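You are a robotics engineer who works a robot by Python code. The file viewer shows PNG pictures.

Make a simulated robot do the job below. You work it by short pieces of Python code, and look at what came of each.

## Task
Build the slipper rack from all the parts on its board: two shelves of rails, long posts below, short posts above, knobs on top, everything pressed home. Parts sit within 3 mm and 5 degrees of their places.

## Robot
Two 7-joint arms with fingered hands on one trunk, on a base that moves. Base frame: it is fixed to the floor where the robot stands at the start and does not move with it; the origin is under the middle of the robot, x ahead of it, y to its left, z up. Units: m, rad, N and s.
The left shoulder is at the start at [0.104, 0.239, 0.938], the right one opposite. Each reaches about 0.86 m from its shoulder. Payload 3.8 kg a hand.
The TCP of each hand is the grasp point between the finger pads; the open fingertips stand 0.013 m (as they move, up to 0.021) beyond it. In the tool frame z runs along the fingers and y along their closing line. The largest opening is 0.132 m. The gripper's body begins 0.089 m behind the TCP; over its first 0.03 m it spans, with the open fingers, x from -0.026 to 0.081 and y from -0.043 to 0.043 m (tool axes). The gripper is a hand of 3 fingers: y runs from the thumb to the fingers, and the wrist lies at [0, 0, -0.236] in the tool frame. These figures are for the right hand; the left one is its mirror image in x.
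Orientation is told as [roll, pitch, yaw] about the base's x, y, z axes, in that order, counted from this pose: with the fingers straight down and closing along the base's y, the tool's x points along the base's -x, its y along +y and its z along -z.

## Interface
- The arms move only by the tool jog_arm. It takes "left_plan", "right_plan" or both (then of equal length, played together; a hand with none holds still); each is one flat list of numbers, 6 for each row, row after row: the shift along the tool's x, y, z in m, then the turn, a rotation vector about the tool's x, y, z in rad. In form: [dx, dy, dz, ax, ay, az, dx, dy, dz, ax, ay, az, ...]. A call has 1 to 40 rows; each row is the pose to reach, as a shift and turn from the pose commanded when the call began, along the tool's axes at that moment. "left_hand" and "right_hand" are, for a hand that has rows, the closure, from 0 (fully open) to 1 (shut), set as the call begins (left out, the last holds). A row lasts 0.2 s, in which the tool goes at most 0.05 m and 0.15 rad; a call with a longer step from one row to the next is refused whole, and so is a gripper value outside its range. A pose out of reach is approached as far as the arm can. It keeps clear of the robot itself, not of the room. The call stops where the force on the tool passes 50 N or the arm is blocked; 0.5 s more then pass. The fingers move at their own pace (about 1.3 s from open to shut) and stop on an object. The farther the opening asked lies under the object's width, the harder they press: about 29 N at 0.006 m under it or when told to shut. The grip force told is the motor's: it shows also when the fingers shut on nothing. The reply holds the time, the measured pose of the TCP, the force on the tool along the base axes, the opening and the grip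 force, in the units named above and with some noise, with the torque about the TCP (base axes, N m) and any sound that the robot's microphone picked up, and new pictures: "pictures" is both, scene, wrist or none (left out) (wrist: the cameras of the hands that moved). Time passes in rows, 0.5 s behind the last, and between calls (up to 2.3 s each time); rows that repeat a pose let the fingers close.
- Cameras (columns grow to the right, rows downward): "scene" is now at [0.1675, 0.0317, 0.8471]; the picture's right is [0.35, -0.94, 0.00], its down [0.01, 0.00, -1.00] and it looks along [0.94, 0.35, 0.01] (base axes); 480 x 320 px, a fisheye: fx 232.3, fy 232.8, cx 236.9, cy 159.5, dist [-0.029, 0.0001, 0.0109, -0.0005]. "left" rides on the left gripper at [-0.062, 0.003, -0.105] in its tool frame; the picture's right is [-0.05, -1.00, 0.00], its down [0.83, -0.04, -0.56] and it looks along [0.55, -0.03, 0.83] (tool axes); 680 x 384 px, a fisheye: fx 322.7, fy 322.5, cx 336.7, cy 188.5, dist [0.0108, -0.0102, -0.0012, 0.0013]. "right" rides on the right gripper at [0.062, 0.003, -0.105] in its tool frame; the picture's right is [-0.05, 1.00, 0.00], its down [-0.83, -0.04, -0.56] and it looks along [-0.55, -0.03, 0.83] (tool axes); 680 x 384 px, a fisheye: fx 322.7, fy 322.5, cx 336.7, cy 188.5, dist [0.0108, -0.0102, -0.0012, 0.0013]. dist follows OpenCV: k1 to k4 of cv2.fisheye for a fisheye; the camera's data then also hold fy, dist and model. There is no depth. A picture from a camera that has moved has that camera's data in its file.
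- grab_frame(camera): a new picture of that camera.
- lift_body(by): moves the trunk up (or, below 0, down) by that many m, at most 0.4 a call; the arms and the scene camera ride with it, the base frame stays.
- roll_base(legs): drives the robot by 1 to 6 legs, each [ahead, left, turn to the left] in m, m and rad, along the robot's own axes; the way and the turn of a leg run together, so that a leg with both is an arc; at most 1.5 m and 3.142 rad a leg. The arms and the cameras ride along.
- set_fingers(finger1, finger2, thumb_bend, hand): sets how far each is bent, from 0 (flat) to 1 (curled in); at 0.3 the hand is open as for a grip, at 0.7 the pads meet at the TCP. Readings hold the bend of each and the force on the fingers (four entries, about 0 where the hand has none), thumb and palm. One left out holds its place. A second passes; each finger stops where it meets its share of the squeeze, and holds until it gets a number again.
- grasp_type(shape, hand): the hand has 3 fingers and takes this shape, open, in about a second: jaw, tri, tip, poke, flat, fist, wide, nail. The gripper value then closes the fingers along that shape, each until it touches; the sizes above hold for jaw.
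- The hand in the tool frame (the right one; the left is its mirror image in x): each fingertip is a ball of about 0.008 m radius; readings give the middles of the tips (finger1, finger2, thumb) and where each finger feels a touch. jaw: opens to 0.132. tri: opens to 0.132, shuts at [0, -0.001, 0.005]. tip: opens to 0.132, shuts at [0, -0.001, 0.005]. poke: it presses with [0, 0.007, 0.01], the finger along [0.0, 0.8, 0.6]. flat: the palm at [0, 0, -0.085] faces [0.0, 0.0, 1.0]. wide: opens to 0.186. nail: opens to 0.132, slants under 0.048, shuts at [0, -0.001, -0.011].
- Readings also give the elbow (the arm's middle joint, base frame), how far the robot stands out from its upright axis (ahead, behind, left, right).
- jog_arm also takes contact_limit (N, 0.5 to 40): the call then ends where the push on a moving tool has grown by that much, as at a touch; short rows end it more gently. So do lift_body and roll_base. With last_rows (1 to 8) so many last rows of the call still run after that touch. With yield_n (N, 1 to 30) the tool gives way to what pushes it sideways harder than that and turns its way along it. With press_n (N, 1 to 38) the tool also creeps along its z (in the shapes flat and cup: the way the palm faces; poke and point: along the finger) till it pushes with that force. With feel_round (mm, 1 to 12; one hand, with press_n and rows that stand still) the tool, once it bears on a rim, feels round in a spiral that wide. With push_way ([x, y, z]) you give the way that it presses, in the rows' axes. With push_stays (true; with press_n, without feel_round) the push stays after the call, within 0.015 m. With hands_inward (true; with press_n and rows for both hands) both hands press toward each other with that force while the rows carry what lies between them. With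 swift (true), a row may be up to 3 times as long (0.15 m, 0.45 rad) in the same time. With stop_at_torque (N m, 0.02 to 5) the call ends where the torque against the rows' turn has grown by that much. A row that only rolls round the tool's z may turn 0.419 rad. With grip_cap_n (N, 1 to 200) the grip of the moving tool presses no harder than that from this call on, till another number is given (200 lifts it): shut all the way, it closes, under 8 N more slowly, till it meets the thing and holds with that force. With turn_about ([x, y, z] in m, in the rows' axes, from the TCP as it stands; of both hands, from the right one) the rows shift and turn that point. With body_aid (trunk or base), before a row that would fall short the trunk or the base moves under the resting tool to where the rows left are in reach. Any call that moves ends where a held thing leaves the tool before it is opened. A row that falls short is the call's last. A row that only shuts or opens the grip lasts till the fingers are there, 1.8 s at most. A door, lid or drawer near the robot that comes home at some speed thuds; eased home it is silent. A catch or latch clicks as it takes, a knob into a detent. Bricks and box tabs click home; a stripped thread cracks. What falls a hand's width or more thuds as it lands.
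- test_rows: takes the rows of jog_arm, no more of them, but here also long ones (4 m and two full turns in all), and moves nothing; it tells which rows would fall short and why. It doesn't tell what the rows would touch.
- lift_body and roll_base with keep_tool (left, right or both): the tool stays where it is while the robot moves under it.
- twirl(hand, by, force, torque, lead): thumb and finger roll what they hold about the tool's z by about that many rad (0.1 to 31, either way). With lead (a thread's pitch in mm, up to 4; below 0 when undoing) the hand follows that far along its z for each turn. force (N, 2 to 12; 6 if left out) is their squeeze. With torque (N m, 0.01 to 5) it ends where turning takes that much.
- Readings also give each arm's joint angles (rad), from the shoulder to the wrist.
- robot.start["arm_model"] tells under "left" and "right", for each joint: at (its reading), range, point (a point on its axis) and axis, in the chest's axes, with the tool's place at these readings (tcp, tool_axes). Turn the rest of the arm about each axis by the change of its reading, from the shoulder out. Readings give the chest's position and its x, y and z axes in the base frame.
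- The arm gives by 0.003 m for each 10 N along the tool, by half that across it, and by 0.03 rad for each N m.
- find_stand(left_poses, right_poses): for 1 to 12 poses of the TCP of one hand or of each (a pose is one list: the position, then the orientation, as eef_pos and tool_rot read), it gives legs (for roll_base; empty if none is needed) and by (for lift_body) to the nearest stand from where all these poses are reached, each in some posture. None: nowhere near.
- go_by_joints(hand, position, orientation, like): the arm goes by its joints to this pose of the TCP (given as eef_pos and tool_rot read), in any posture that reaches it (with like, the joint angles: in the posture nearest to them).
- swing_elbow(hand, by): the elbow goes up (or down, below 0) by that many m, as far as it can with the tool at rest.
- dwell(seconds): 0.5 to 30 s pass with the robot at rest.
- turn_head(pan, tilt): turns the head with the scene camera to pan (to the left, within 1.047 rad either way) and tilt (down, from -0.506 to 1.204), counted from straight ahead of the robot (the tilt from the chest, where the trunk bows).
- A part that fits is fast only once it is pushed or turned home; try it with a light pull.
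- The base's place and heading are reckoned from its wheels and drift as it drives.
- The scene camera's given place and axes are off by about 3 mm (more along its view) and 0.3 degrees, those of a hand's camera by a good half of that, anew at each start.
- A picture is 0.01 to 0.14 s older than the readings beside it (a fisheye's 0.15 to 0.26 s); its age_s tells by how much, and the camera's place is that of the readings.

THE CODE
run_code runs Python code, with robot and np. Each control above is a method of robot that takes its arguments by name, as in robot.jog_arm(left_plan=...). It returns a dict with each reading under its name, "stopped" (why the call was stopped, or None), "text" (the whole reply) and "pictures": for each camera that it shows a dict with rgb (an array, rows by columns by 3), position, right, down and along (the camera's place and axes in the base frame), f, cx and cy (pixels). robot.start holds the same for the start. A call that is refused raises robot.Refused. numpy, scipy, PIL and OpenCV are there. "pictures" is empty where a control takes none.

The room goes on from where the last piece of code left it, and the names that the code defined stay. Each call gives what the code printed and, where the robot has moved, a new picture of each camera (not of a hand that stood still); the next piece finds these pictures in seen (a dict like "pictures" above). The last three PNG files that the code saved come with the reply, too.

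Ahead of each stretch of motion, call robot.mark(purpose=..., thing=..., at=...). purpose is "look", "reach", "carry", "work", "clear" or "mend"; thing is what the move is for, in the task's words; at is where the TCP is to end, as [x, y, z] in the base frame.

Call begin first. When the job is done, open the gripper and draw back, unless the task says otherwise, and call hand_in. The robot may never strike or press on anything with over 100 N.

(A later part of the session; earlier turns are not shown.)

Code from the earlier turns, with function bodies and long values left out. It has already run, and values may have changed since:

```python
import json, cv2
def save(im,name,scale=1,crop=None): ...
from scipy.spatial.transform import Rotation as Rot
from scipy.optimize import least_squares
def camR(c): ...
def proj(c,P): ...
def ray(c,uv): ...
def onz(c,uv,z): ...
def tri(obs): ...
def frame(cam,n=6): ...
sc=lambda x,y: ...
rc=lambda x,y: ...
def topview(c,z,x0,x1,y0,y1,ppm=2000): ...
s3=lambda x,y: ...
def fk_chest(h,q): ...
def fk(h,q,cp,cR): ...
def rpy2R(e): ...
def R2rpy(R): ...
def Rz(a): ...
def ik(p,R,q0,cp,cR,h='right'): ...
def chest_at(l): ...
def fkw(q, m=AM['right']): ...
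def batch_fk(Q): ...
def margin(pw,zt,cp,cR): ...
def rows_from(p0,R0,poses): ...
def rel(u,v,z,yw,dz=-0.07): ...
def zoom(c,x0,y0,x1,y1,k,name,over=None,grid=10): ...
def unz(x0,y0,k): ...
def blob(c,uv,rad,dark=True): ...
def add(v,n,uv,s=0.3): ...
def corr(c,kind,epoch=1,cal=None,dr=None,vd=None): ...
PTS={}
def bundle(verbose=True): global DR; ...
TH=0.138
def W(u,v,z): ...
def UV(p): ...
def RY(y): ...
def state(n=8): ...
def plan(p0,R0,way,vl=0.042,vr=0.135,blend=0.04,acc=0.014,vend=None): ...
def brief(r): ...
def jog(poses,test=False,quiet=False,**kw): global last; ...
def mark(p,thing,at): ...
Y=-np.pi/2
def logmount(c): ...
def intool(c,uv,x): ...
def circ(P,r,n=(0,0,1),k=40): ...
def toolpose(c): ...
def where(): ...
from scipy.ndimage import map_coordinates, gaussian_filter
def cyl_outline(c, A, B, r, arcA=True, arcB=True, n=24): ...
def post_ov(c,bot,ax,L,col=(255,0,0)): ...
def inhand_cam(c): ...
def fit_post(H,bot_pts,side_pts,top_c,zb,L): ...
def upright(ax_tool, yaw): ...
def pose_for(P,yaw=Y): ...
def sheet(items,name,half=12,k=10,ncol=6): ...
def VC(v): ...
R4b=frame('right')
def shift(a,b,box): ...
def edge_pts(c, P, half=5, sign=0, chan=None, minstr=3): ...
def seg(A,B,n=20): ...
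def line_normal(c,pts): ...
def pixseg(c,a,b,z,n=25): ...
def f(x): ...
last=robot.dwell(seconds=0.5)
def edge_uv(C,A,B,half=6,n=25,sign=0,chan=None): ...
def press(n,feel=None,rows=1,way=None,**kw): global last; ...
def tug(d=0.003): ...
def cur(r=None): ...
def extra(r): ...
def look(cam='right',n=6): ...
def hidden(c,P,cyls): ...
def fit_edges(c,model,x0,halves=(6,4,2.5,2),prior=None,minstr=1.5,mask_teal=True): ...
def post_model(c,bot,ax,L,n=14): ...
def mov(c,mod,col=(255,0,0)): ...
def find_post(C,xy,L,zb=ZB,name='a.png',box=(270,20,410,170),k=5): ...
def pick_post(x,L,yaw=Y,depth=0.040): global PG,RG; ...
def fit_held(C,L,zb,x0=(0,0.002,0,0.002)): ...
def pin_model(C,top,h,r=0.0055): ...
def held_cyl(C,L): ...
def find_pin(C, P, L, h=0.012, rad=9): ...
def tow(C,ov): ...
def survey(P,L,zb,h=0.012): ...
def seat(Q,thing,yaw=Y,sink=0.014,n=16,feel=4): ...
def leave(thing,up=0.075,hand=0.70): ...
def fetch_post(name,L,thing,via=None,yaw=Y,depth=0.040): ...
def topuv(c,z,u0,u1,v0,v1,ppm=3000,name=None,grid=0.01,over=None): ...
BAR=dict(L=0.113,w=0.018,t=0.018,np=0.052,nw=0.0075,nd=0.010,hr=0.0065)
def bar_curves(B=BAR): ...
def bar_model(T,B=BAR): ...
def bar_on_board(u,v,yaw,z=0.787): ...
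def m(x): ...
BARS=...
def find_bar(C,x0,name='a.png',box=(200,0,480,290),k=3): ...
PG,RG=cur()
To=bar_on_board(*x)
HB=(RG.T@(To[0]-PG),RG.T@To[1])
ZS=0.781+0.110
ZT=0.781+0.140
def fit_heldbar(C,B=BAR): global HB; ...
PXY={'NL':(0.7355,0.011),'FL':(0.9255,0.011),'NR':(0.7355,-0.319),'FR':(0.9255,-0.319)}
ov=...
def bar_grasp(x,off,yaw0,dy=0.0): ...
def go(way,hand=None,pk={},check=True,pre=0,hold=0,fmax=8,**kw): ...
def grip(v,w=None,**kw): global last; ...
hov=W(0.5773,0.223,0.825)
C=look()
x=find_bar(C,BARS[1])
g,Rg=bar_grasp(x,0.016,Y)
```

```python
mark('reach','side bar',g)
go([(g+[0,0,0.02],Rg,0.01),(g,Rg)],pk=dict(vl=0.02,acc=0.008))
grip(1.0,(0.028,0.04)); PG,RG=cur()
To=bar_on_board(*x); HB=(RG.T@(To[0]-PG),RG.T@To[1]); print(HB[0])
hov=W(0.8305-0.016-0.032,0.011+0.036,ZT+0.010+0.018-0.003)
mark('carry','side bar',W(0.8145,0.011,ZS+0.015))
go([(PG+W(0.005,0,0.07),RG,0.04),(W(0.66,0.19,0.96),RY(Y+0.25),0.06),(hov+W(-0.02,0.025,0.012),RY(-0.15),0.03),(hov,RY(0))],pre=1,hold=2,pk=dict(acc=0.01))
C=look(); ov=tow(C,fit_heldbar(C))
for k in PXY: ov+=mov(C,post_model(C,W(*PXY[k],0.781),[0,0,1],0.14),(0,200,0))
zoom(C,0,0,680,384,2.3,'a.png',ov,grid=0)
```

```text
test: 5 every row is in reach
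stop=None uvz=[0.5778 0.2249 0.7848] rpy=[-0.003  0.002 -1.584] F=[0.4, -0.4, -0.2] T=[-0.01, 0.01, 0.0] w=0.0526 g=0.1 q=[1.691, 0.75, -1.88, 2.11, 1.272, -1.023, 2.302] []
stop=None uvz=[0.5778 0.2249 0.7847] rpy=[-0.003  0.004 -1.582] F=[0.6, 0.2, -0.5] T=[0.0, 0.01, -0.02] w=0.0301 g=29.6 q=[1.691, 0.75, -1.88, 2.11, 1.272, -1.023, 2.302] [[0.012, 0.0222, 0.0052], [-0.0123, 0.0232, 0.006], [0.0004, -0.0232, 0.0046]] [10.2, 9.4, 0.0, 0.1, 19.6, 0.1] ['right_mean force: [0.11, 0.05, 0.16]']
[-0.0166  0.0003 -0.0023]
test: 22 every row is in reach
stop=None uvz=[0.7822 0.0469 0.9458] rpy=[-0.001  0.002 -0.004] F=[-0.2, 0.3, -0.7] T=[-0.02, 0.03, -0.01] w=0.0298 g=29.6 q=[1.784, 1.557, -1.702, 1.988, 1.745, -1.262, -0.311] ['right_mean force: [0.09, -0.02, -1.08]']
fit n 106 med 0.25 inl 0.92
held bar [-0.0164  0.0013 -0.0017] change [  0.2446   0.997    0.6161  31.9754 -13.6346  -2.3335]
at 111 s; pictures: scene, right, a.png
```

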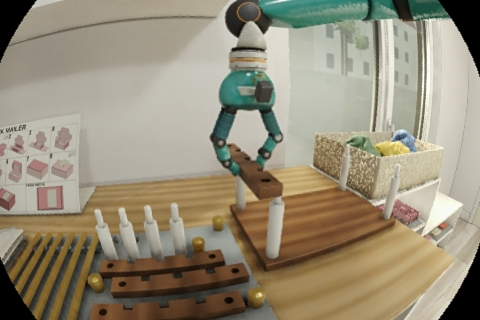

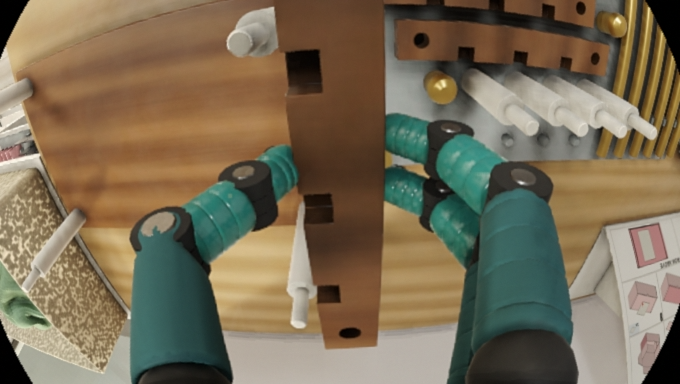

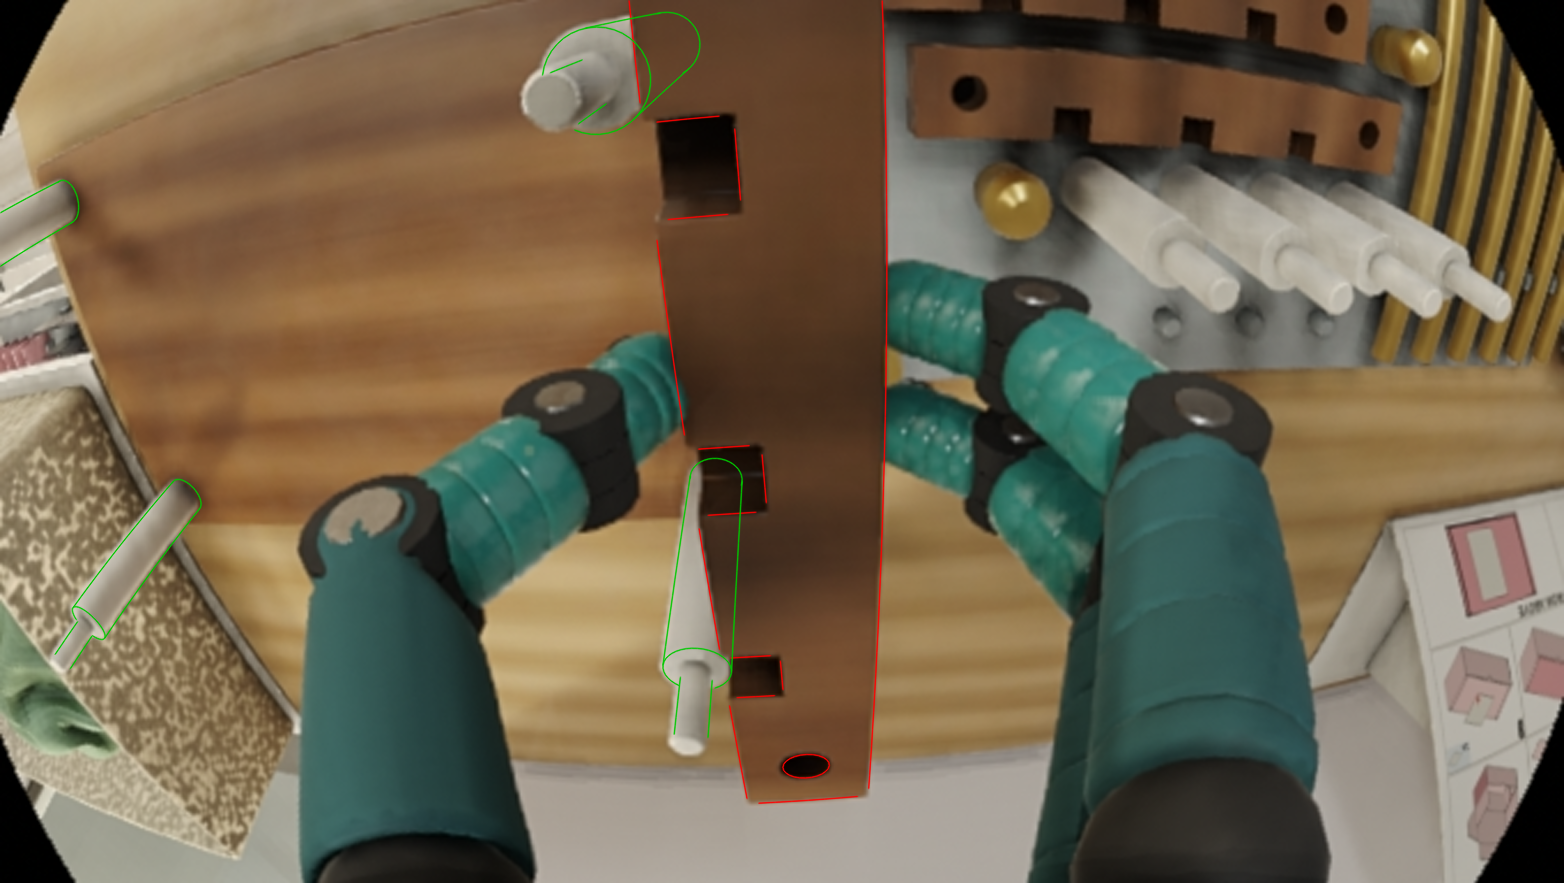

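```python
def box_mask(H,o,R,lo,hi,grow=2):
    M=np.zeros(H['rgb'].shape[:2],np.uint8); xs=np.linspace(lo[0],hi[0],30)
    for x0,x1 in zip(xs[:-1],xs[1:]):
        P=np.array([[x,y,z] for x in(x0,x1) for y in(lo[1],hi[1]) for z in(lo[2],hi[2])])@R.T+o
        cv2.fillConvexPoly(M,cv2.convexHull(np.round(proj(H,P)).astype(np.int32)),1)
    return cv2.dilate(M,np.ones((2*grow+1,)*2,np.uint8))>0
_hidden=hidden
def hidden(c,P,cyls):
    h=_hidden(c,P,cyls)
    if c.get('mask') is not None:
        uv=np.round(proj(c,P)).astype(int); ok=(uv[:,0]>=0)&(uv[:,1]>=0)&(uv[:,0]<c['mask'].shape[1])&(uv[:,1]<c['mask'].shape[0]); h[ok]|=c['mask'][uv[ok,1],uv[ok,0]]
    return h
RP=0.0056
def pintop_model(C,top,h=0.030,shoulder=True):
    top=np.array(top); sh=top-[0,0,h]
    cv_=cyl_outline(C,sh+[0,0,.003],top-[0,0,.002],RP,n=8)+[circ(top-[0,0,0.0004],RP-0.0004,k=30)]; cy=[(sh,top-[0,0,.0008],RP)]
    if shoulder: cv_+=[circ(sh,0.012,k=30)]+cyl_outline(C,sh-[0,0,0.03],sh,0.012,n=6); cy.append((sh-[0,0,.08],sh,0.012))
    return [(q,0,None) for q in cv_],cy
def pair(x): d=np.array([np.cos(x[2]),np.sin(x[2])])*0.095; return W(*(x[:2]-d),x[3]),W(*(x[:2]+d),x[3])
def find_pair(C,x0,shoulder=True):
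    def m(x):
        a,b=[pintop_model(C,P,shoulder=shoulder) for P in pair(x)]; return a[0]+b[0],a[1]+b[1]
    x=fit_edges(C,m,x0,halves=(7,5,3,2,1.5),prior=[.01,.01,.03,.004]); print('pair',x,(x-x0)*1000)
    ov=mov(C,m(x),(0,200,0)); sheet([(n,C,proj(C,P-[0,0,.008])[0],ov) for n,P in zip('NF',pair(x))],'a.png',35,7,2); return x
C['mask']=box_mask(C['H'],HB[0],HB[1],(-.114,-.017,-.018),(.114,.017,0))
xp=find_pair(C,np.array([0.8305,0.011,0,ZT]))
Sx=look('scene'); p,R=cur(); Tb=(p+R@HB[0],R@HB[1]); print(UV(Tb[0]),Tb[1][:,2])
ov=mov(Sx,bar_model(Tb))
for P in pair(xp): ov+=mov(Sx,pintop_model(Sx,P),(0,200,0))
zoom(Sx,210,130,310,220,9,'b.png',ov)
```

```text
fit n 97 med 0.25 inl 0.88
pair [ 0.8293  0.0103 -0.0026  0.9242] [-1.1879 -0.7489 -2.616   3.1871]
[0.7994 0.0479 0.9482] [-0.0206  0.0291  0.9994]
at 111 s; pictures: a.png, b.png
```

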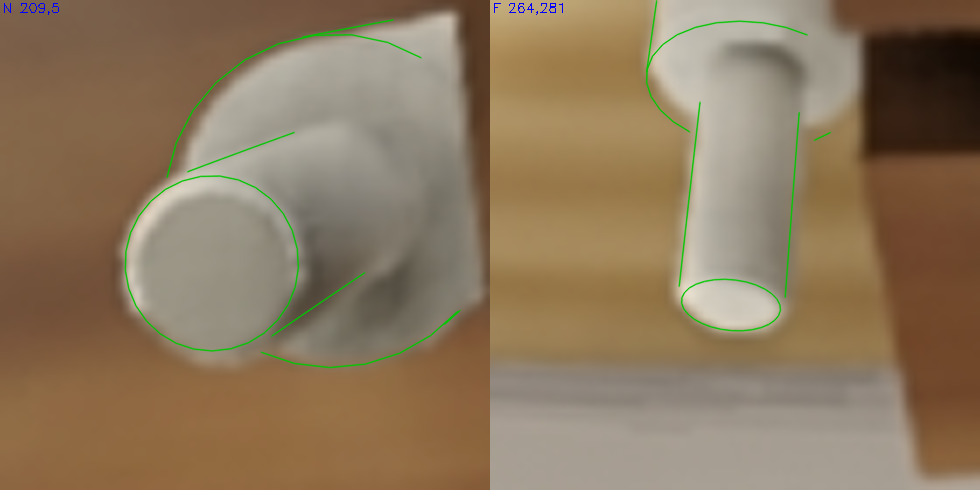

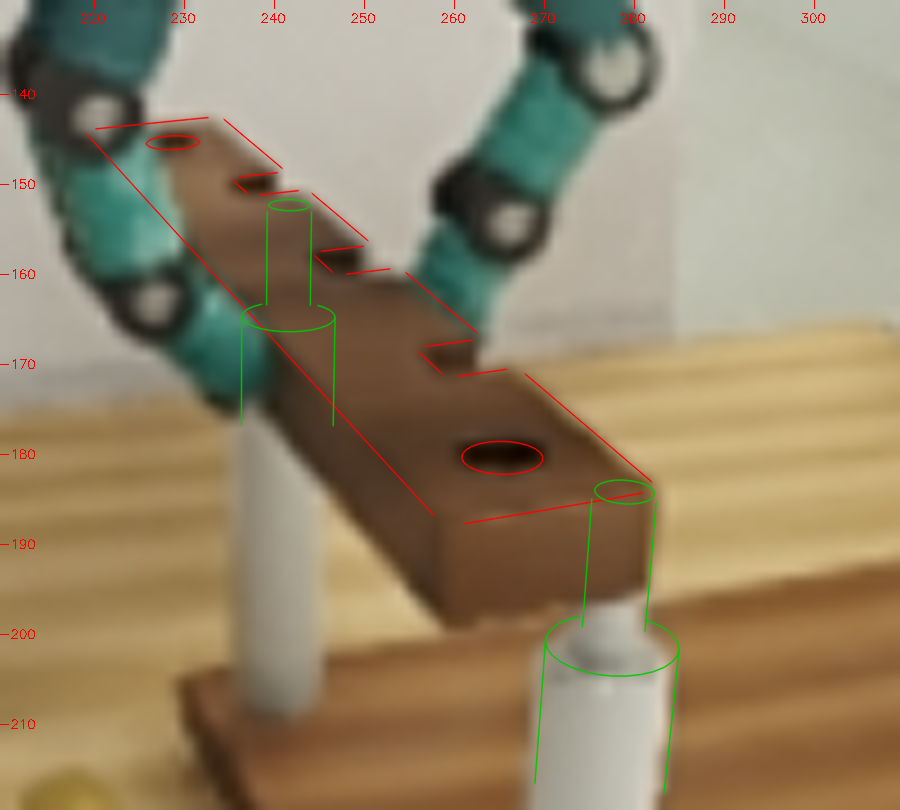

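```python
def pintop_model(C,top,h=0.032,shoulder=True,rp=None,rb=0.012):
    rp=rp or RP; top=np.array(top); sh=top-[0,0,h]
    cv_=cyl_outline(C,sh+[0,0,.003],top-[0,0,.002],rp,n=8)+[circ(top-[0,0,0.0008],rp-0.0001,k=30)]; cy=[(sh,top-[0,0,.0008],rp)]
    if shoulder: cv_+=[circ(sh,rb,k=30)]+cyl_outline(C,sh-[0,0,0.03],sh,rb,n=6); cy.append((sh-[0,0,.08],sh,rb))
    return [(q,0,None) for q in cv_],cy
def m(x):
    a,b=[pintop_model(C,P,h=x[4],rp=x[5],rb=x[6]) for P in pair(x)]; return a[0]+b[0],a[1]+b[1]
x=fit_edges(C,m,np.r_[xp,0.032,0.0058,0.012],halves=(3,2,1.5,1.5)); print(x)
ov=mov(C,m(x),(0,200,0)); sheet([(n,C,proj(C,P-[0,0,.008])[0],ov) for n,P in zip('NF',pair(x))],'a.png',35,7,2)
# head camera: fit the posts and the bar separately
Sx['mask']=box_mask(Sx,Tb[0],Tb[1],(-.114,-.017,-.018),(.114,.017,0),1)
for k in('NL','FL'):
    mm=lambda y:([(q,0,None) for q in cyl_outline(Sx,W(*PXY[k],0.79)+y[0]*Sx['right'],W(*PXY[k],0.885)+y[1]*Sx['right'],0.012,n=20)],[])
    print(k,fit_edges(Sx,mm,[0,0],halves=(2.5,2,1.5))*1000)
Sx['mask']=None
mm=lambda y:bar_model((Tb[0]+y[0]*Sx['right']+[0,0,y[1]],Rz(y[2])@Tb[1])); print(fit_edges(Sx,mm,[0,0,0],halves=(2,1.5))*1000)
```

```text
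fit n 123 med 0.27 inl 0.88
[ 0.8296  0.0102 -0.0034  0.9244  0.033   0.0056  0.012 ]
fit n 39 med 0.17 inl 1.0
NL [-0.0109 -0.1805]
fit n 26 med 0.23 inl 0.81
FL [-1.8    -3.1918]
fit n 100 med 0.2 inl 0.92
[-1.689   0.1751 17.4135]
at 111 s; pictures: a.png
```

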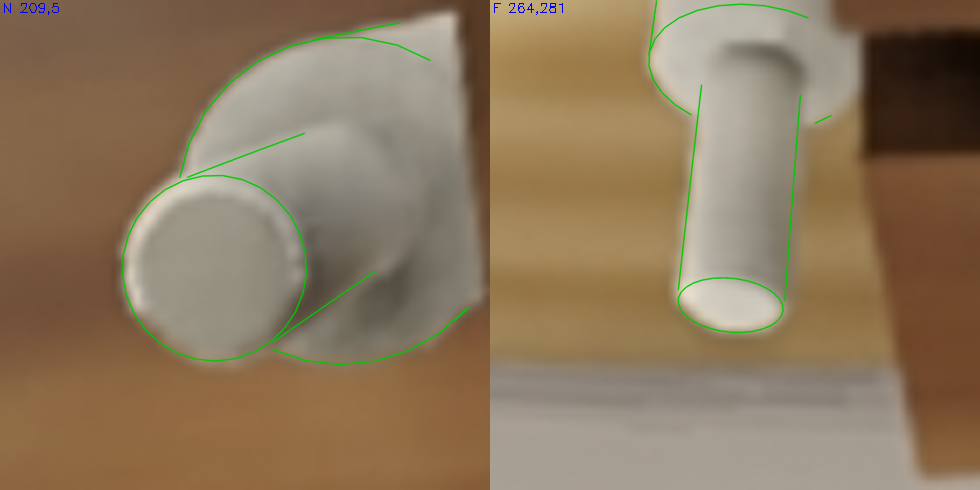

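```python
RP=0.0057; xp=x[:4]
ONBOARD={'bars':[2,3,4],'short':['s1','s2','s3','s4']}; RACK={'bars':[],'short':[]}
for i,n in enumerate(['s1','s2','s3','s4']): PTS[n]=W(0.7958,0.1722+0.047*i,0.880)
def static_model(C):
    cv_=[];cy=[]
    def addpost(b,L):
        sh=b+[0,0,L-0.033]; a,c_=pintop_model(C,b+[0,0,L],0.033,False); cy.extend(c_+[(b,sh,0.012)]); cv_.extend(a+[(q,0,None) for q in cyl_outline(C,b+[0,0,.004],sh,0.012,n=16)+[circ(b,0.012,k=20),circ(sh,0.012,k=20)]])
    for k in PXY: addpost(W(*PXY[k],0.781),0.143)
    for k in RACK['short']: addpost(W(*PXY[k],0.909),0.113)
    for n in ONBOARD['short']: addpost(np.r_[PTS[n][:2],0.768],0.113)
    for i in ONBOARD['bars']: cv_+=bar_model(bar_on_board(*BARS[i],0.786))[0]
    for T in RACK['bars']: cv_+=bar_model(T)[0]
    u0,u1,v0,v1=0.7135,0.9475,-0.339,0.031
    for A,B in(((u0,v0),(u1,v0)),((u1,v0),(u1,v1)),((u0,v0),(u0,v1)),((u0,v1),(u1,v1))): cv_.append((seg(W(*A,0.781),W(*B,0.781),30),0,None))
    return cv_,cy
def profile(im,q,nn,s):
    tt=np.array([nn[1],-nn[0]]); X=q+s[:,None]*nn
    return sum(np.stack([map_coordinates(im[...,k],[X[:,1]+dt*tt[1],X[:,0]+dt*tt[0]],order=1,mode='nearest') for k in range(3)],1) for dt in(-.7,0,.7))/3
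def hand_mask(C):
    im=gaussian_filter(C['rgb'].astype(float),(1,1,0)); M=(im[...,1]>im[...,0]*1.25+4).astype(np.uint8)
    M=cv2.morphologyEx(M,cv2.MORPH_CLOSE,cv2.getStructuringElement(cv2.MORPH_ELLIPSE,(45,45))); M=cv2.dilate(M,cv2.getStructuringElement(cv2.MORPH_ELLIPSE,(23,23)))>0
    return M|(C['mask'] if C.get('mask') is not None else False)
def anchors(C):
    c=dict(C); c['mask']=hand_mask(C); cv_,cy=static_model(c); im=gaussian_filter(c['rgb'].astype(float),(0.6,0.6,0)); s=np.arange(-3,3.01,.25); A=[]
    for P,_,_ in cv_:
        T=np.gradient(P,axis=0); T/=np.linalg.norm(T,axis=1)[:,None]; hid=hidden(c,P,cy); uv=proj(c,P); t=proj(c,P+T*1e-4)-uv; t/=np.linalg.norm(t,axis=1)[:,None]
        for j in np.where(~hid)[0]:
            q=uv[j]; nn=np.array([-t[j,1],t[j,0]])
            if not(5<q[0]<674 and 5<q[1]<378): continue
            gr=gaussian_filter(np.gradient(profile(im,q,nn,s),.25,axis=0),(1.5,0)); m=np.linalg.norm(gr,axis=1); i=int(m.argmax())
            if 0<i<len(s)-1 and m[i]>6:
                d=0.5*(m[i-1]-m[i+1])/(m[i-1]-2*m[i]+m[i+1]); dd=ray(c,q+(s[i]+.25*d)*nn)[0]
                A.append((c['position']+dd*np.linalg.norm(P[j]-c['position']),T[j],gr[i]/m[i]))
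    return [np.array(a) for a in zip(*A)]
def register(C,AN):
    # returns the tool pose in the frame of the anchor picture
    P,T,G=AN; c=dict(C); c['mask']=hand_mask(C); im=gaussian_filter(c['rgb'].astype(float),(0.6,0.6,0)); o=C['position']; x=np.zeros(6)
    tf=lambda x,P:(P-o-x[:3])@Rot.from_rotvec(x[3:]).as_matrix()+o
    cy=static_model(c)[1]; vis=~hidden(c,P,[(a,b,r*0.8) for a,b,r in cy])
    for half in(7,4,2.5,1.5):
        s=np.arange(-half,half+.01,.25); uv=proj(c,tf(x,P)); t=proj(c,tf(x,P+T*1e-4))-uv; t/=np.linalg.norm(t,axis=1)[:,None]; I=[];Q=[];N=[]
        for j in np.where(vis)[0]:
            q=uv[j]; nn=np.array([-t[j,1],t[j,0]])
            if not(5<q[0]<674 and 5<q[1]<378): continue
            m=gaussian_filter(np.gradient(profile(im,q,nn,s),.25,axis=0),(1.5,0))@G[j]; i=int(m.argmax())
            if 0<i<len(s)-1 and m[i]>5: I.append(j);Q.append(q+(s[i]+.125*(m[i-1]-m[i+1])/(m[i-1]-2*m[i]+m[i+1]))*nn);N.append(nn)
        f=lambda x:np.r_[((proj(c,tf(x,P[I]))-np.array(Q))*np.array(N)).sum(1),x[:3]/0.002*.3,x[3:]/0.004*.3]
        sol=least_squares(f,x,x_scale=1e-3,loss='cauchy',f_scale=max(.25,half/6)); x=sol.x
    dR=Rot.from_rotvec(x[3:]).as_matrix(); p=o+x[:3]+dR@(C['p']-o); print('register n',len(I),'med',np.median(np.abs(sol.fun[:-6])).round(2),'tool shift',UV(p-C['p'])*1000,'rot',UV(x[3:])*1000)
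    return p,dR@C['R']
def bar_pose(xp,dz,flip):
    Rb=Rz(TH+xp[2]+(np.pi if flip else 0)); R=Rb@HB[1].T; return W(xp[0],xp[1],xp[3]+0.018+dz)-R@HB[0],R
def barmask(C): C['mask']=box_mask(C['H'],HB[0],HB[1],(-.114,-.017,-.018),(.114,.017,0),3); return C
def bar_err(p,R,xp):
    o=p+R@HB[0]; ax=(R@HB[1])[:,0]; ax=ax*np.sign(UV(ax)[0]); up=(R@HB[1])[:,2]
    e=[UV(o+s*0.095*ax-0.018*up-P)*1000 for s,P in zip((-1,1),pair(xp))]; print('holes vs pins mm: near',e[0].round(1),'far',e[1].round(1)); return e
AN=anchors(C); print(len(AN[0]))
FLIP=True; pt,Rt=bar_pose(xp,0.004,FLIP); print(UV(pt),R2rpy(Rt)-[0,0,TH]); assert abs(R2rpy(Rt)[2]-TH)<0.1
p,R=cur()
go([(pt+(p-pt)*[.3,.3,0]+[0,0,0.004],Rt),(pt,Rt)],pk=dict(vl=0.02,acc=0.007),hold=2)
C2=barmask(look()); bar_err(*cur(),xp); pr,Rr=register(C2,AN); e=bar_err(pr,Rr,xp)
Sx=look('scene'); zoom(Sx,215,130,315,220,9,'b.png')
```

```text
802
[0.8132 0.0091 0.9449] [ 0.0282  0.0176 -0.0095]
test: 8 every row is in reach
stop=None uvz=[0.8115 0.0085 0.9442] rpy=[ 0.03   0.011 -0.002] F=[0.1, -0.1, -1.5] T=[0.01, -0.01, 0.0] w=0.0298 g=29.0 q=[1.784, 1.635, -1.742, 1.888, 1.803, -1.236, -0.51] ['right_mean force: [-0.08, 0.45, -0.44]']
holes vs pins mm: near [-0.5 -1.9  2.5] far [-0.5 -0.5  3.6]
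register n 494 med 0.17 tool shift [ 0.4113 -0.003   0.8988] rot [ 0.1599  1.7853 -0.8292]
holes vs pins mm: near [-0.1 -1.8  3.6] far [-0.1 -0.5  4.3]
at 113 s; pictures: scene, right, b.png
```

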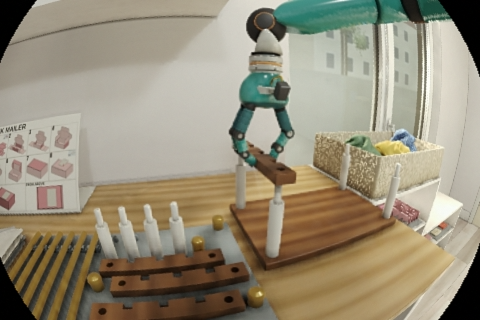

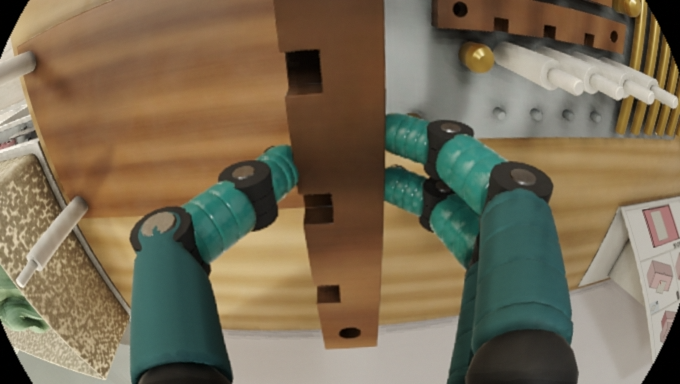

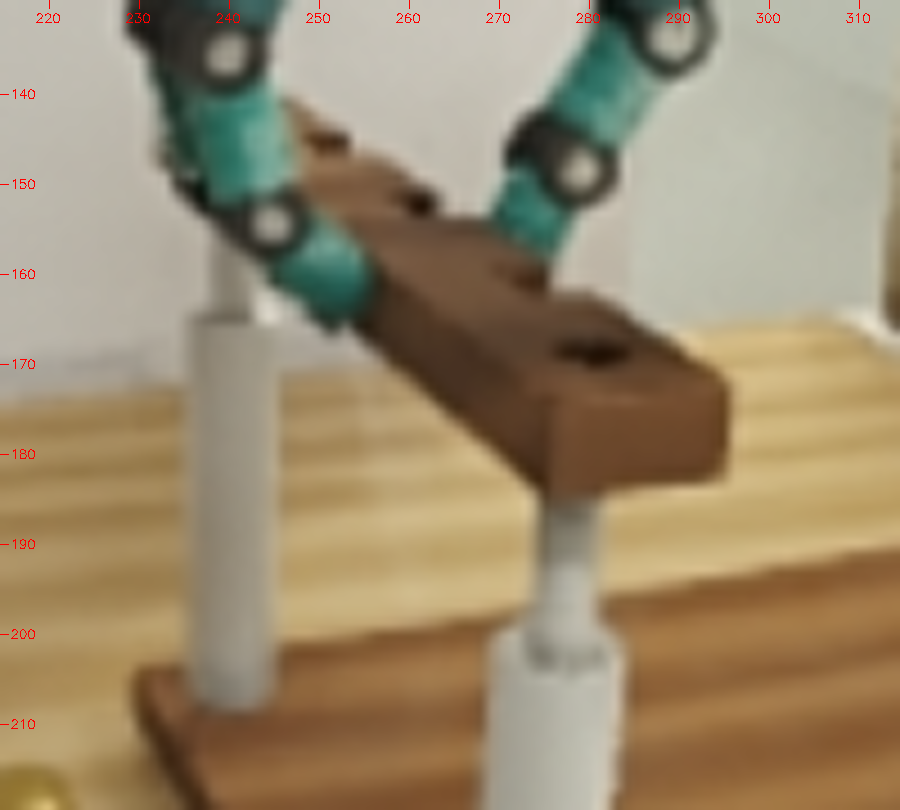

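```python
def trim(pr,Rr,pt,Rt,hold=1):
    p,R=cur(); dR=Rt@Rr.T; return jog([(p+pt-pr,dR@R)]*(1+hold))
pt,Rt=bar_pose(xp,0.002,FLIP); trim(pr,Rr,pt,Rt)
C2=barmask(look()); pr,Rr=register(C2,AN); e=bar_err(pr,Rr,xp)
```

```text
stop=None uvz=[0.813  0.0108 0.9421] rpy=[ 0.03   0.014 -0.012] F=[0.0, 0.3, -1.1] T=[-0.04, 0.03, 0.0] w=0.0298 g=29.2 q=[1.78, 1.628, -1.744, 1.885, 1.801, -1.23, -0.497] []
register n 485 med 0.17 tool shift [ 0.3878 -0.9305  0.7549] rot [-1.762   0.4956 -1.6717]
holes vs pins mm: near [ 0.2 -0.1  2.2] far [ 0.2 -0.6  2.8]
at 114 s; pictures: scene
```

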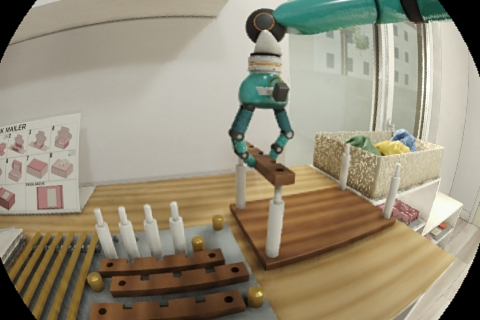

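```python
mark('work','side bar',cur()[0]-[0,0,0.035])
r=press(16,3)
C2=barmask(look()); fit_heldbar(C2); pr,Rr=register(C2,AN); e=bar_err(pr,Rr,xp)
Sx=look('scene'); zoom(Sx,215,130,315,220,9,'b.png')
```

```text
19.2 s stop=None uvz=[0.8129 0.0089 0.905 ] rpy=[ 0.033  0.01  -0.012] F=[0.3, 0.5, 6.7] T=[-0.05, -0.01, -0.01] w=0.0299 g=29.3 q=[1.656, 1.599, -1.7, 1.88, 1.745, -1.159, -0.482] ['right_mean force: [-0.64, -0.11, 3.7]', 'the right tool went since the first touch: [-0.0005, -0.0008, -0.0001]']
settled uvz=[0.813  0.009  0.9059] rpy=[ 0.0306  0.0103 -0.011 ]
fit n 94 med 0.23 inl 0.87
held bar [-0.0163  0.0012 -0.0023] change [ 0.0336 -0.161  -0.54   18.945  -0.3162 -4.0243]
register n 432 med 0.19 tool shift [0.5045 0.2075 0.6491] rot [-1.6277  1.2534 -1.2373]
holes vs pins mm: near [  0.4  -0.6 -34.4] far [  0.4  -0.3 -33.2]
at 133 s; pictures: scene, right, b.png
```

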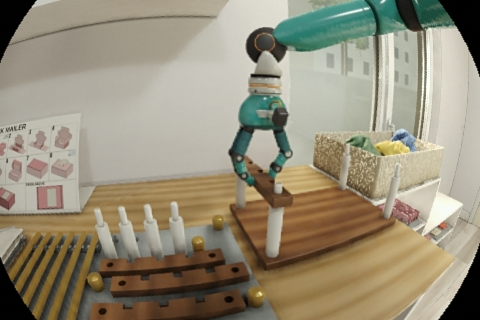

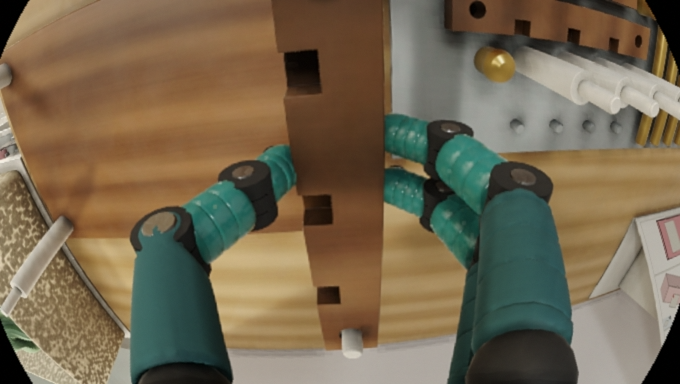

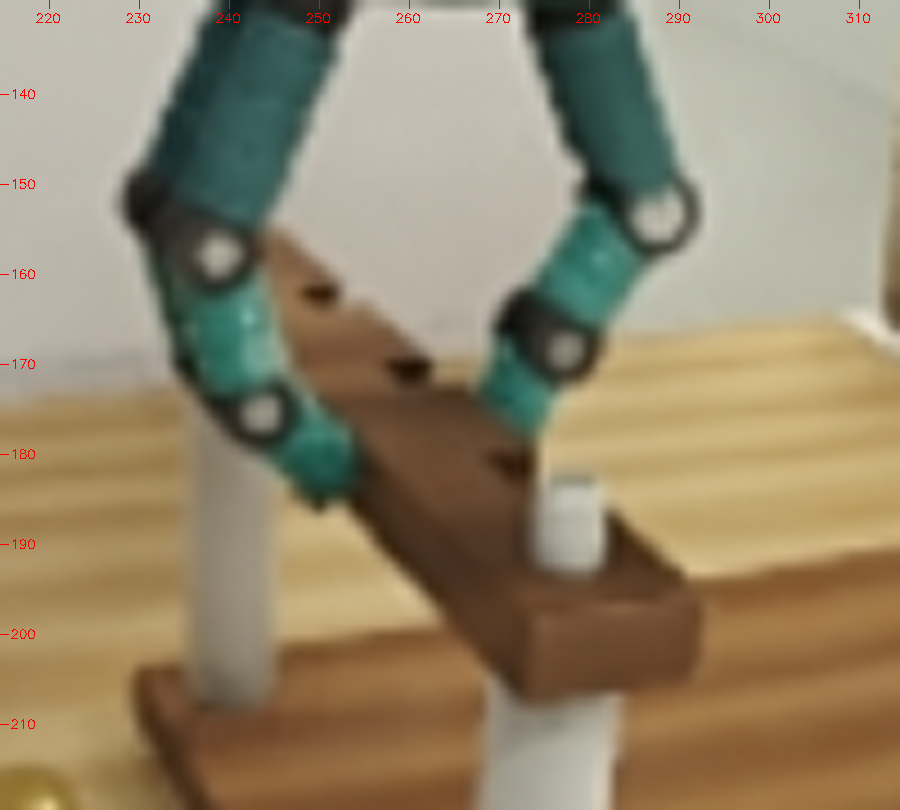

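```python
r=press(22,None,rows=7)
C2=barmask(look()); fit_heldbar(C2); pr,Rr=register(C2,AN); e=bar_err(pr,Rr,xp)
```

```text
1.6 s stop=None uvz=[0.8132 0.01   0.9043] rpy=[ 0.036  0.007 -0.013] F=[-0.2, -1.0, 21.0] T=[-0.03, 0.0, -0.01] w=0.0306 g=29.4 q=[1.649, 1.597, -1.698, 1.878, 1.742, -1.15, -0.482] ['right_mean force: [-0.44, -1.35, 18.82]']
settled uvz=[0.8134 0.0101 0.9049] rpy=[ 0.0338  0.0062 -0.0115]
fit n 94 med 0.35 inl 0.85
held bar [-0.0163  0.0012 -0.0039] change [ 0.0806  0.0893 -1.6512  2.4607  3.3569  0.4304]
register n 415 med 0.22 tool shift [ 0.2185 -0.4131 -0.0079] rot [-1.4285  1.3196 -0.9455]
holes vs pins mm: near [  0.4  -0.1 -34.3] far [  0.4   0.1 -33. ]
at 135 s; pictures: scene
```

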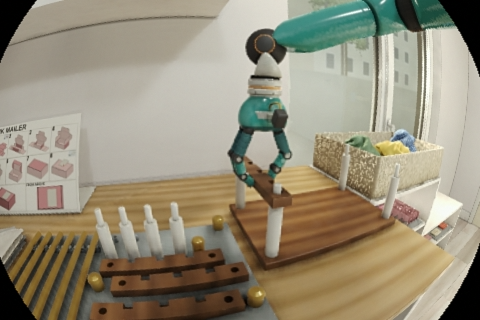

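```python
RACK['bars'].append((W(0.8305,0.011,0.909),Rz(TH+np.pi)))
leave('side bar',up=0.05,hand=0.60)
hov=W(0.6502-0.002,0.2108+0.0275,0.825)
mark('reach','side bar',hov-[0,0,0.04])
go([(W(0.76,0.10,0.965),RY(-0.45),0.05),(W(0.66,0.21,0.92),RY(Y+0.1),0.05),(hov,RY(Y))],hand=0.655,hold=2,pk=dict(acc=0.012,vend=0.007))
C=look(); x=find_bar(C,BARS[2]); g,Rg=bar_grasp(x,0.0275,Y,dy=-0.002); print(UV(g),R2rpy(Rg)[2]-TH)
```

```text
test: 5 every row is in reach
stop=None uvz=[0.8122 0.0091 0.9469] rpy=[ 0.031  0.017 -0.012] F=[-0.2, -0.1, -0.3] T=[0.0, -0.01, 0.01] w=0.0526 g=0.1 q=[1.703, 1.639, -1.639, 1.888, 1.794, -1.267, -0.494] []
test: 20 every row is in reach
stop=None uvz=[0.6487 0.2394 0.8232] rpy=[ 0.     0.    -1.568] F=[0.2, -0.1, 0.5] T=[-0.02, -0.06, 0.0] w=0.045 g=0.1 q=[1.712, 0.871, -1.754, 1.979, 1.466, -1.101, 1.983] ['right_mean force: [0.4, -0.51, -0.49]']
fit n 117 med 0.4 inl 0.91
bar [ 0.6517  0.2128 -1.5702  0.786 ] [ 0.0015  0.002  -0.0034]
[0.6501 0.2403 0.7835] -1.570187231807119
at 142 s; pictures: scene, right, a.png
```

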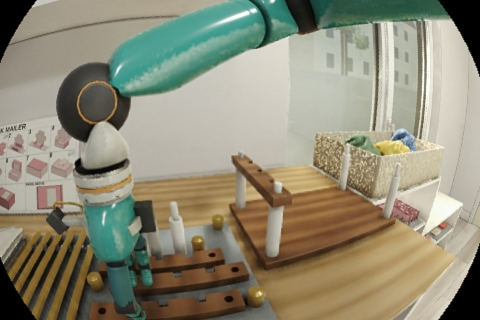

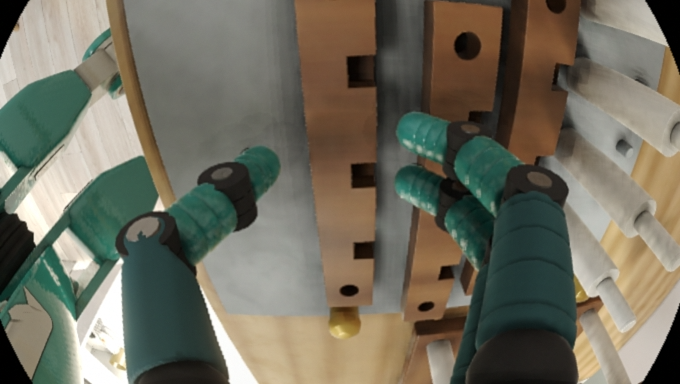

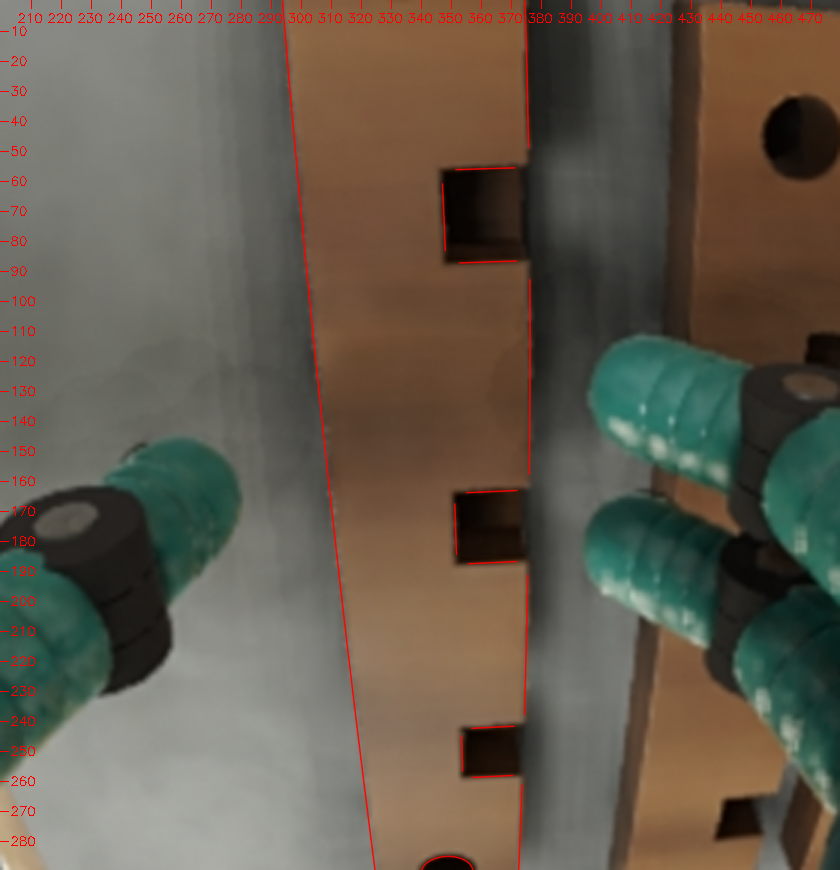

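```python
for a_,b_ in [((1140,470),(573,643)),((947,404),(1478,505))]:
    P,e=tri([(VC('S2'),s3(*a_)),(corr(R4b,'right'),unz(0,0,2.2)(*b_))]); print('basket rim',UV(P),e)
go([(g+[0,0,0.02],Rg,0.01),(g,Rg)],pk=dict(vl=0.02,acc=0.008))
grip(1.0,(0.028,0.04)); PG,RG=cur(); ONBOARD['bars'].remove(2)
To=bar_on_board(*x); HB=(RG.T@(To[0]-PG),RG.T@To[1]); HB[0][1]=0.001; print(HB[0])
ZT=0.924
hov=W(0.8305-0.0275-0.022,-0.319+0.036,ZT+0.010+0.018-0.003)
mark('carry','side bar',W(0.803,-0.319,0.906))
go([(PG+W(0,0,0.075),RG,0.04),(W(0.67,0.19,0.965),RY(Y+0.2),0.06),(W(0.76,-0.05,0.97),RY(-0.45),0.08),(hov+W(-0.003,0.035,0.012),RY(-0.03),0.03),(hov,RY(0))],pre=1,hold=2,pk=dict(acc=0.01,vend=0.007))
C=look(); ov=tow(C,fit_heldbar(C)); barmask(C)
def pintop_model(C,top,h=0.033,shoulder=True,rp=None,rb=0.012):
    rp=rp or RP; top=np.array(top); sh=top-[0,0,h]
    cv_=cyl_outline(C,sh+[0,0,.003],top-[0,0,.002],rp,n=8)+[circ(top-[0,0,0.0008],rp-0.0001,k=30)]; cy=[(sh,top-[0,0,.0008],rp)]
    if shoulder: cv_+=[circ(sh,rb,k=30)]+cyl_outline(C,sh-[0,0,0.03],sh,rb,n=6); cy.append((sh-[0,0,.08],sh,rb))
    return [(q,0,None) for q in cv_],cy
xp=find_pair(C,np.array([0.8305,-0.319,0,ZT])); zoom(C,200,0,480,384,2.5,'b.png',ov)
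```

```text
basket rim [ 0.8559 -0.394   0.9041] [array([ 0.2, -0.2]), array([ 0.6, -1.6])]
basket rim [ 1.2272 -0.4141  0.8902] [array([0.1, 0.2]), array([0.8, 0. ])]
test: 5 every row is in reach
stop=None uvz=[0.6497 0.2405 0.7854] rpy=[ 0.002  0.    -1.577] F=[-0.3, -0.5, 2.4] T=[0.0, -0.06, -0.03] w=0.045 g=0.1 q=[1.639, 0.819, -1.778, 1.915, 1.391, -1.061, 1.997] []
stop=None uvz=[0.6504 0.2411 0.7838] rpy=[ 0.     0.    -1.577] F=[-0.2, -0.1, -0.6] T=[-0.01, -0.03, -0.01] w=0.0297 g=29.0 q=[1.637, 0.819, -1.78, 1.913, 1.391, -1.059, 1.995] [[0.012, 0.0225, 0.0048], [-0.012, 0.0218, 0.0043], [0.0003, -0.0222, 0.0027]] [14.4, 14.1, 0.0, 0.0, 28.4, 0.0] ['right_mean force: [-0.1, 0.09, 0.38]']
[-0.0271  0.001  -0.0021]
test: 26 every row is in reach
stop=None uvz=[ 0.7793 -0.2844  0.9481] rpy=[ 0.    -0.002 -0.001] F=[0.2, 1.1, -0.5] T=[0.01, 0.04, 0.02] w=0.0295 g=28.8 q=[1.672, 2.204, -1.868, 1.737, 1.847, -1.234, -1.274] ['right_mean force: [-0.18, 0.1, -1.15]']
fit n 97 med 0.25 inl 0.85
held bar [-0.0296  0.0008 -0.0008] change [-2.4852 -0.181   1.2889  9.3986  8.9828  2.8823]
fit n 94 med 0.26 inl 0.9
pair [ 0.8281 -0.3192 -0.0026  0.9256] [-2.3767 -0.2353 -2.6117  1.5555]
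at 150 s; pictures: scene, right, a.png, b.png
```

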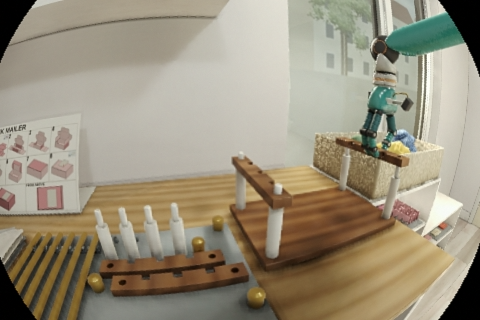

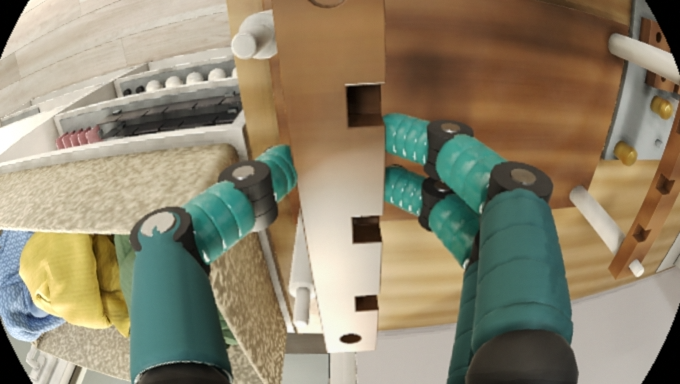

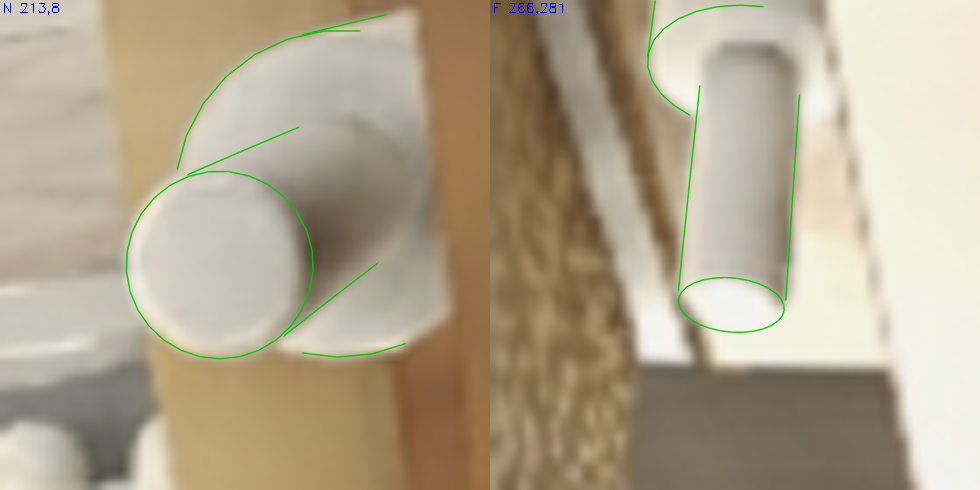

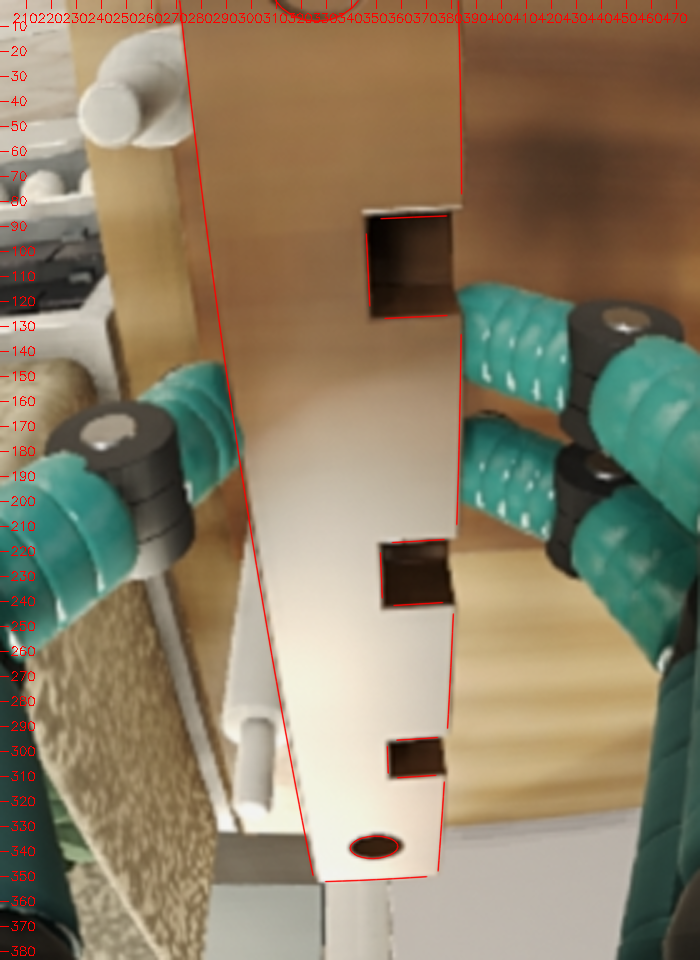

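```python
def place_bar(C,xp,flip):
    AN=anchors(C); pt,Rt=bar_pose(xp,0.004,flip); p,R=cur(); assert Rot.from_matrix(Rt@R.T).magnitude()<0.12
    go([(pt+(p-pt)*[.3,.3,0]+[0,0,0.004],Rt),(pt,Rt)],pk=dict(vl=0.02,acc=0.007,vend=0.004),hold=1)
    for it in range(3):
        C2=barmask(look()); pr,Rr=register(C2,AN); e=np.array(bar_err(pr,Rr,xp))
        if np.linalg.norm(e[:,:2],axis=1).max()<1.0 or it==2: break
        pt,Rt=bar_pose(xp,0.002,flip); trim(pr,Rr,pt,Rt)
    assert np.linalg.norm(e[:,:2],axis=1).max()<2
    p,R=cur(); d=e[:,2].mean()/1000+0.0335
    mark('work','side bar',p-[0,0,d])
    r=go([(p-[0,0,d+0.001],R)],pk=dict(vl=0.005,acc=0.004),contact_limit=6)
    C2=barmask(look()); pr,Rr=register(C2,AN); e=np.array(bar_err(pr,Rr,xp)); return AN,e
AN,e=place_bar(C,xp,False)
```

```text
test: 7 every row is in reach
stop=None uvz=[ 0.8001 -0.3169  0.945 ] rpy=[ 0.008 -0.01  -0.002] F=[-0.2, -0.8, -1.0] T=[0.04, 0.06, 0.02] w=0.0295 g=29.1 q=[1.703, 2.171, -1.929, 1.58, 1.895, -1.225, -1.412] []
register n 160 med 0.11 tool shift [-1.5882 -0.9955  0.3441] rot [ 0.2449 -0.6357  0.7733]
holes vs pins mm: near [-0.2  1.1  3.2] far [-0.2  2.   3.6]
stop=None uvz=[ 0.7986 -0.3192  0.944 ] rpy=[ 0.012 -0.01  -0.008] F=[0.3, 0.1, -0.7] T=[-0.02, -0.02, 0.0] w=0.0295 g=28.7 q=[1.702, 2.171, -1.934, 1.573, 1.904, -1.222, -1.419] []
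register n 155 med 0.11 tool shift [-1.6049 -0.7116 -0.2207] rot [ 2.9726 -1.1172 -0.1233]
holes vs pins mm: near [-0.   0.3  1.2] far [-0.  -0.1  1.8]
test: 9 every row is in reach
stop=None uvz=[ 0.7999 -0.319   0.9077] rpy=[ 0.012 -0.01  -0.007] F=[0.1, 0.5, -0.4] T=[0.01, 0.03, -0.01] w=0.0295 g=28.8 q=[1.663, 2.121, -2.021, 1.559, 1.941, -1.094, -1.435] []
register n 99 med 0.17 tool shift [ 0.3961 -1.4832  1.2559] rot [1.6199 0.0805 2.8319]
holes vs pins mm: near [  2.1  -1.  -32.8] far [  2.1  -0.5 -32.7]
at 155 s; pictures: scene, right
```

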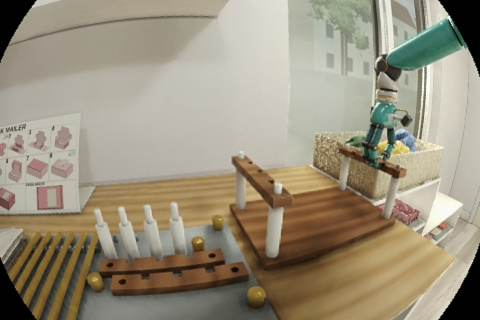

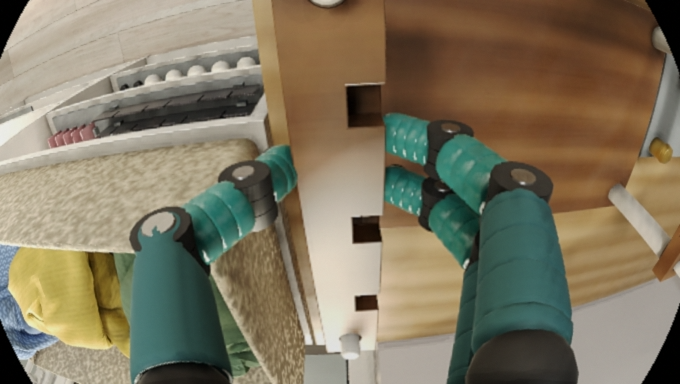

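```python
r=press(18,None,rows=6)
C2=barmask(look()); fit_heldbar(C2); pr,Rr=register(C2,AN); e=bar_err(pr,Rr,xp)
RACK['bars'].append((W(0.8305,-0.319,0.909),Rz(TH)))
topuv(VC('R2'),0.785,0.52,0.89,0.29,0.56,3200,'a.png')
zoom(VC('S2'),0,215,120,320,9,'b.png'); zoom(VC('S0'),55,165,190,205,10,'c.png')
```

```text
1.4 s stop=None uvz=[ 0.8009 -0.3203  0.9043] rpy=[ 0.011 -0.017 -0.008] F=[-1.6, -1.5, 17.1] T=[0.0, 0.02, 0.03] w=0.0304 g=28.6 q=[1.656, 2.114, -2.03, 1.555, 1.95, -1.075, -1.438] ['right_mean force: [-1.2, -0.8, 13.67]']
settled uvz=[ 0.8009 -0.3205  0.9046] rpy=[ 0.0101 -0.0169 -0.0078]
fit n 81 med 0.31 inl 0.83
held bar [-0.0294  0.0007 -0.0026] change [  0.2602  -0.1443  -1.7909 -13.3221  -2.7719   0.5408]
register n 99 med 0.16 tool shift [-0.4844 -0.0263  1.1165] rot [0.0048 1.3723 3.1525]
holes vs pins mm: near [  1.8  -0.6 -35.6] far [  1.8  -0.4 -33.8]
at 156 s; pictures: scene, a.png, b.png, c.png
```

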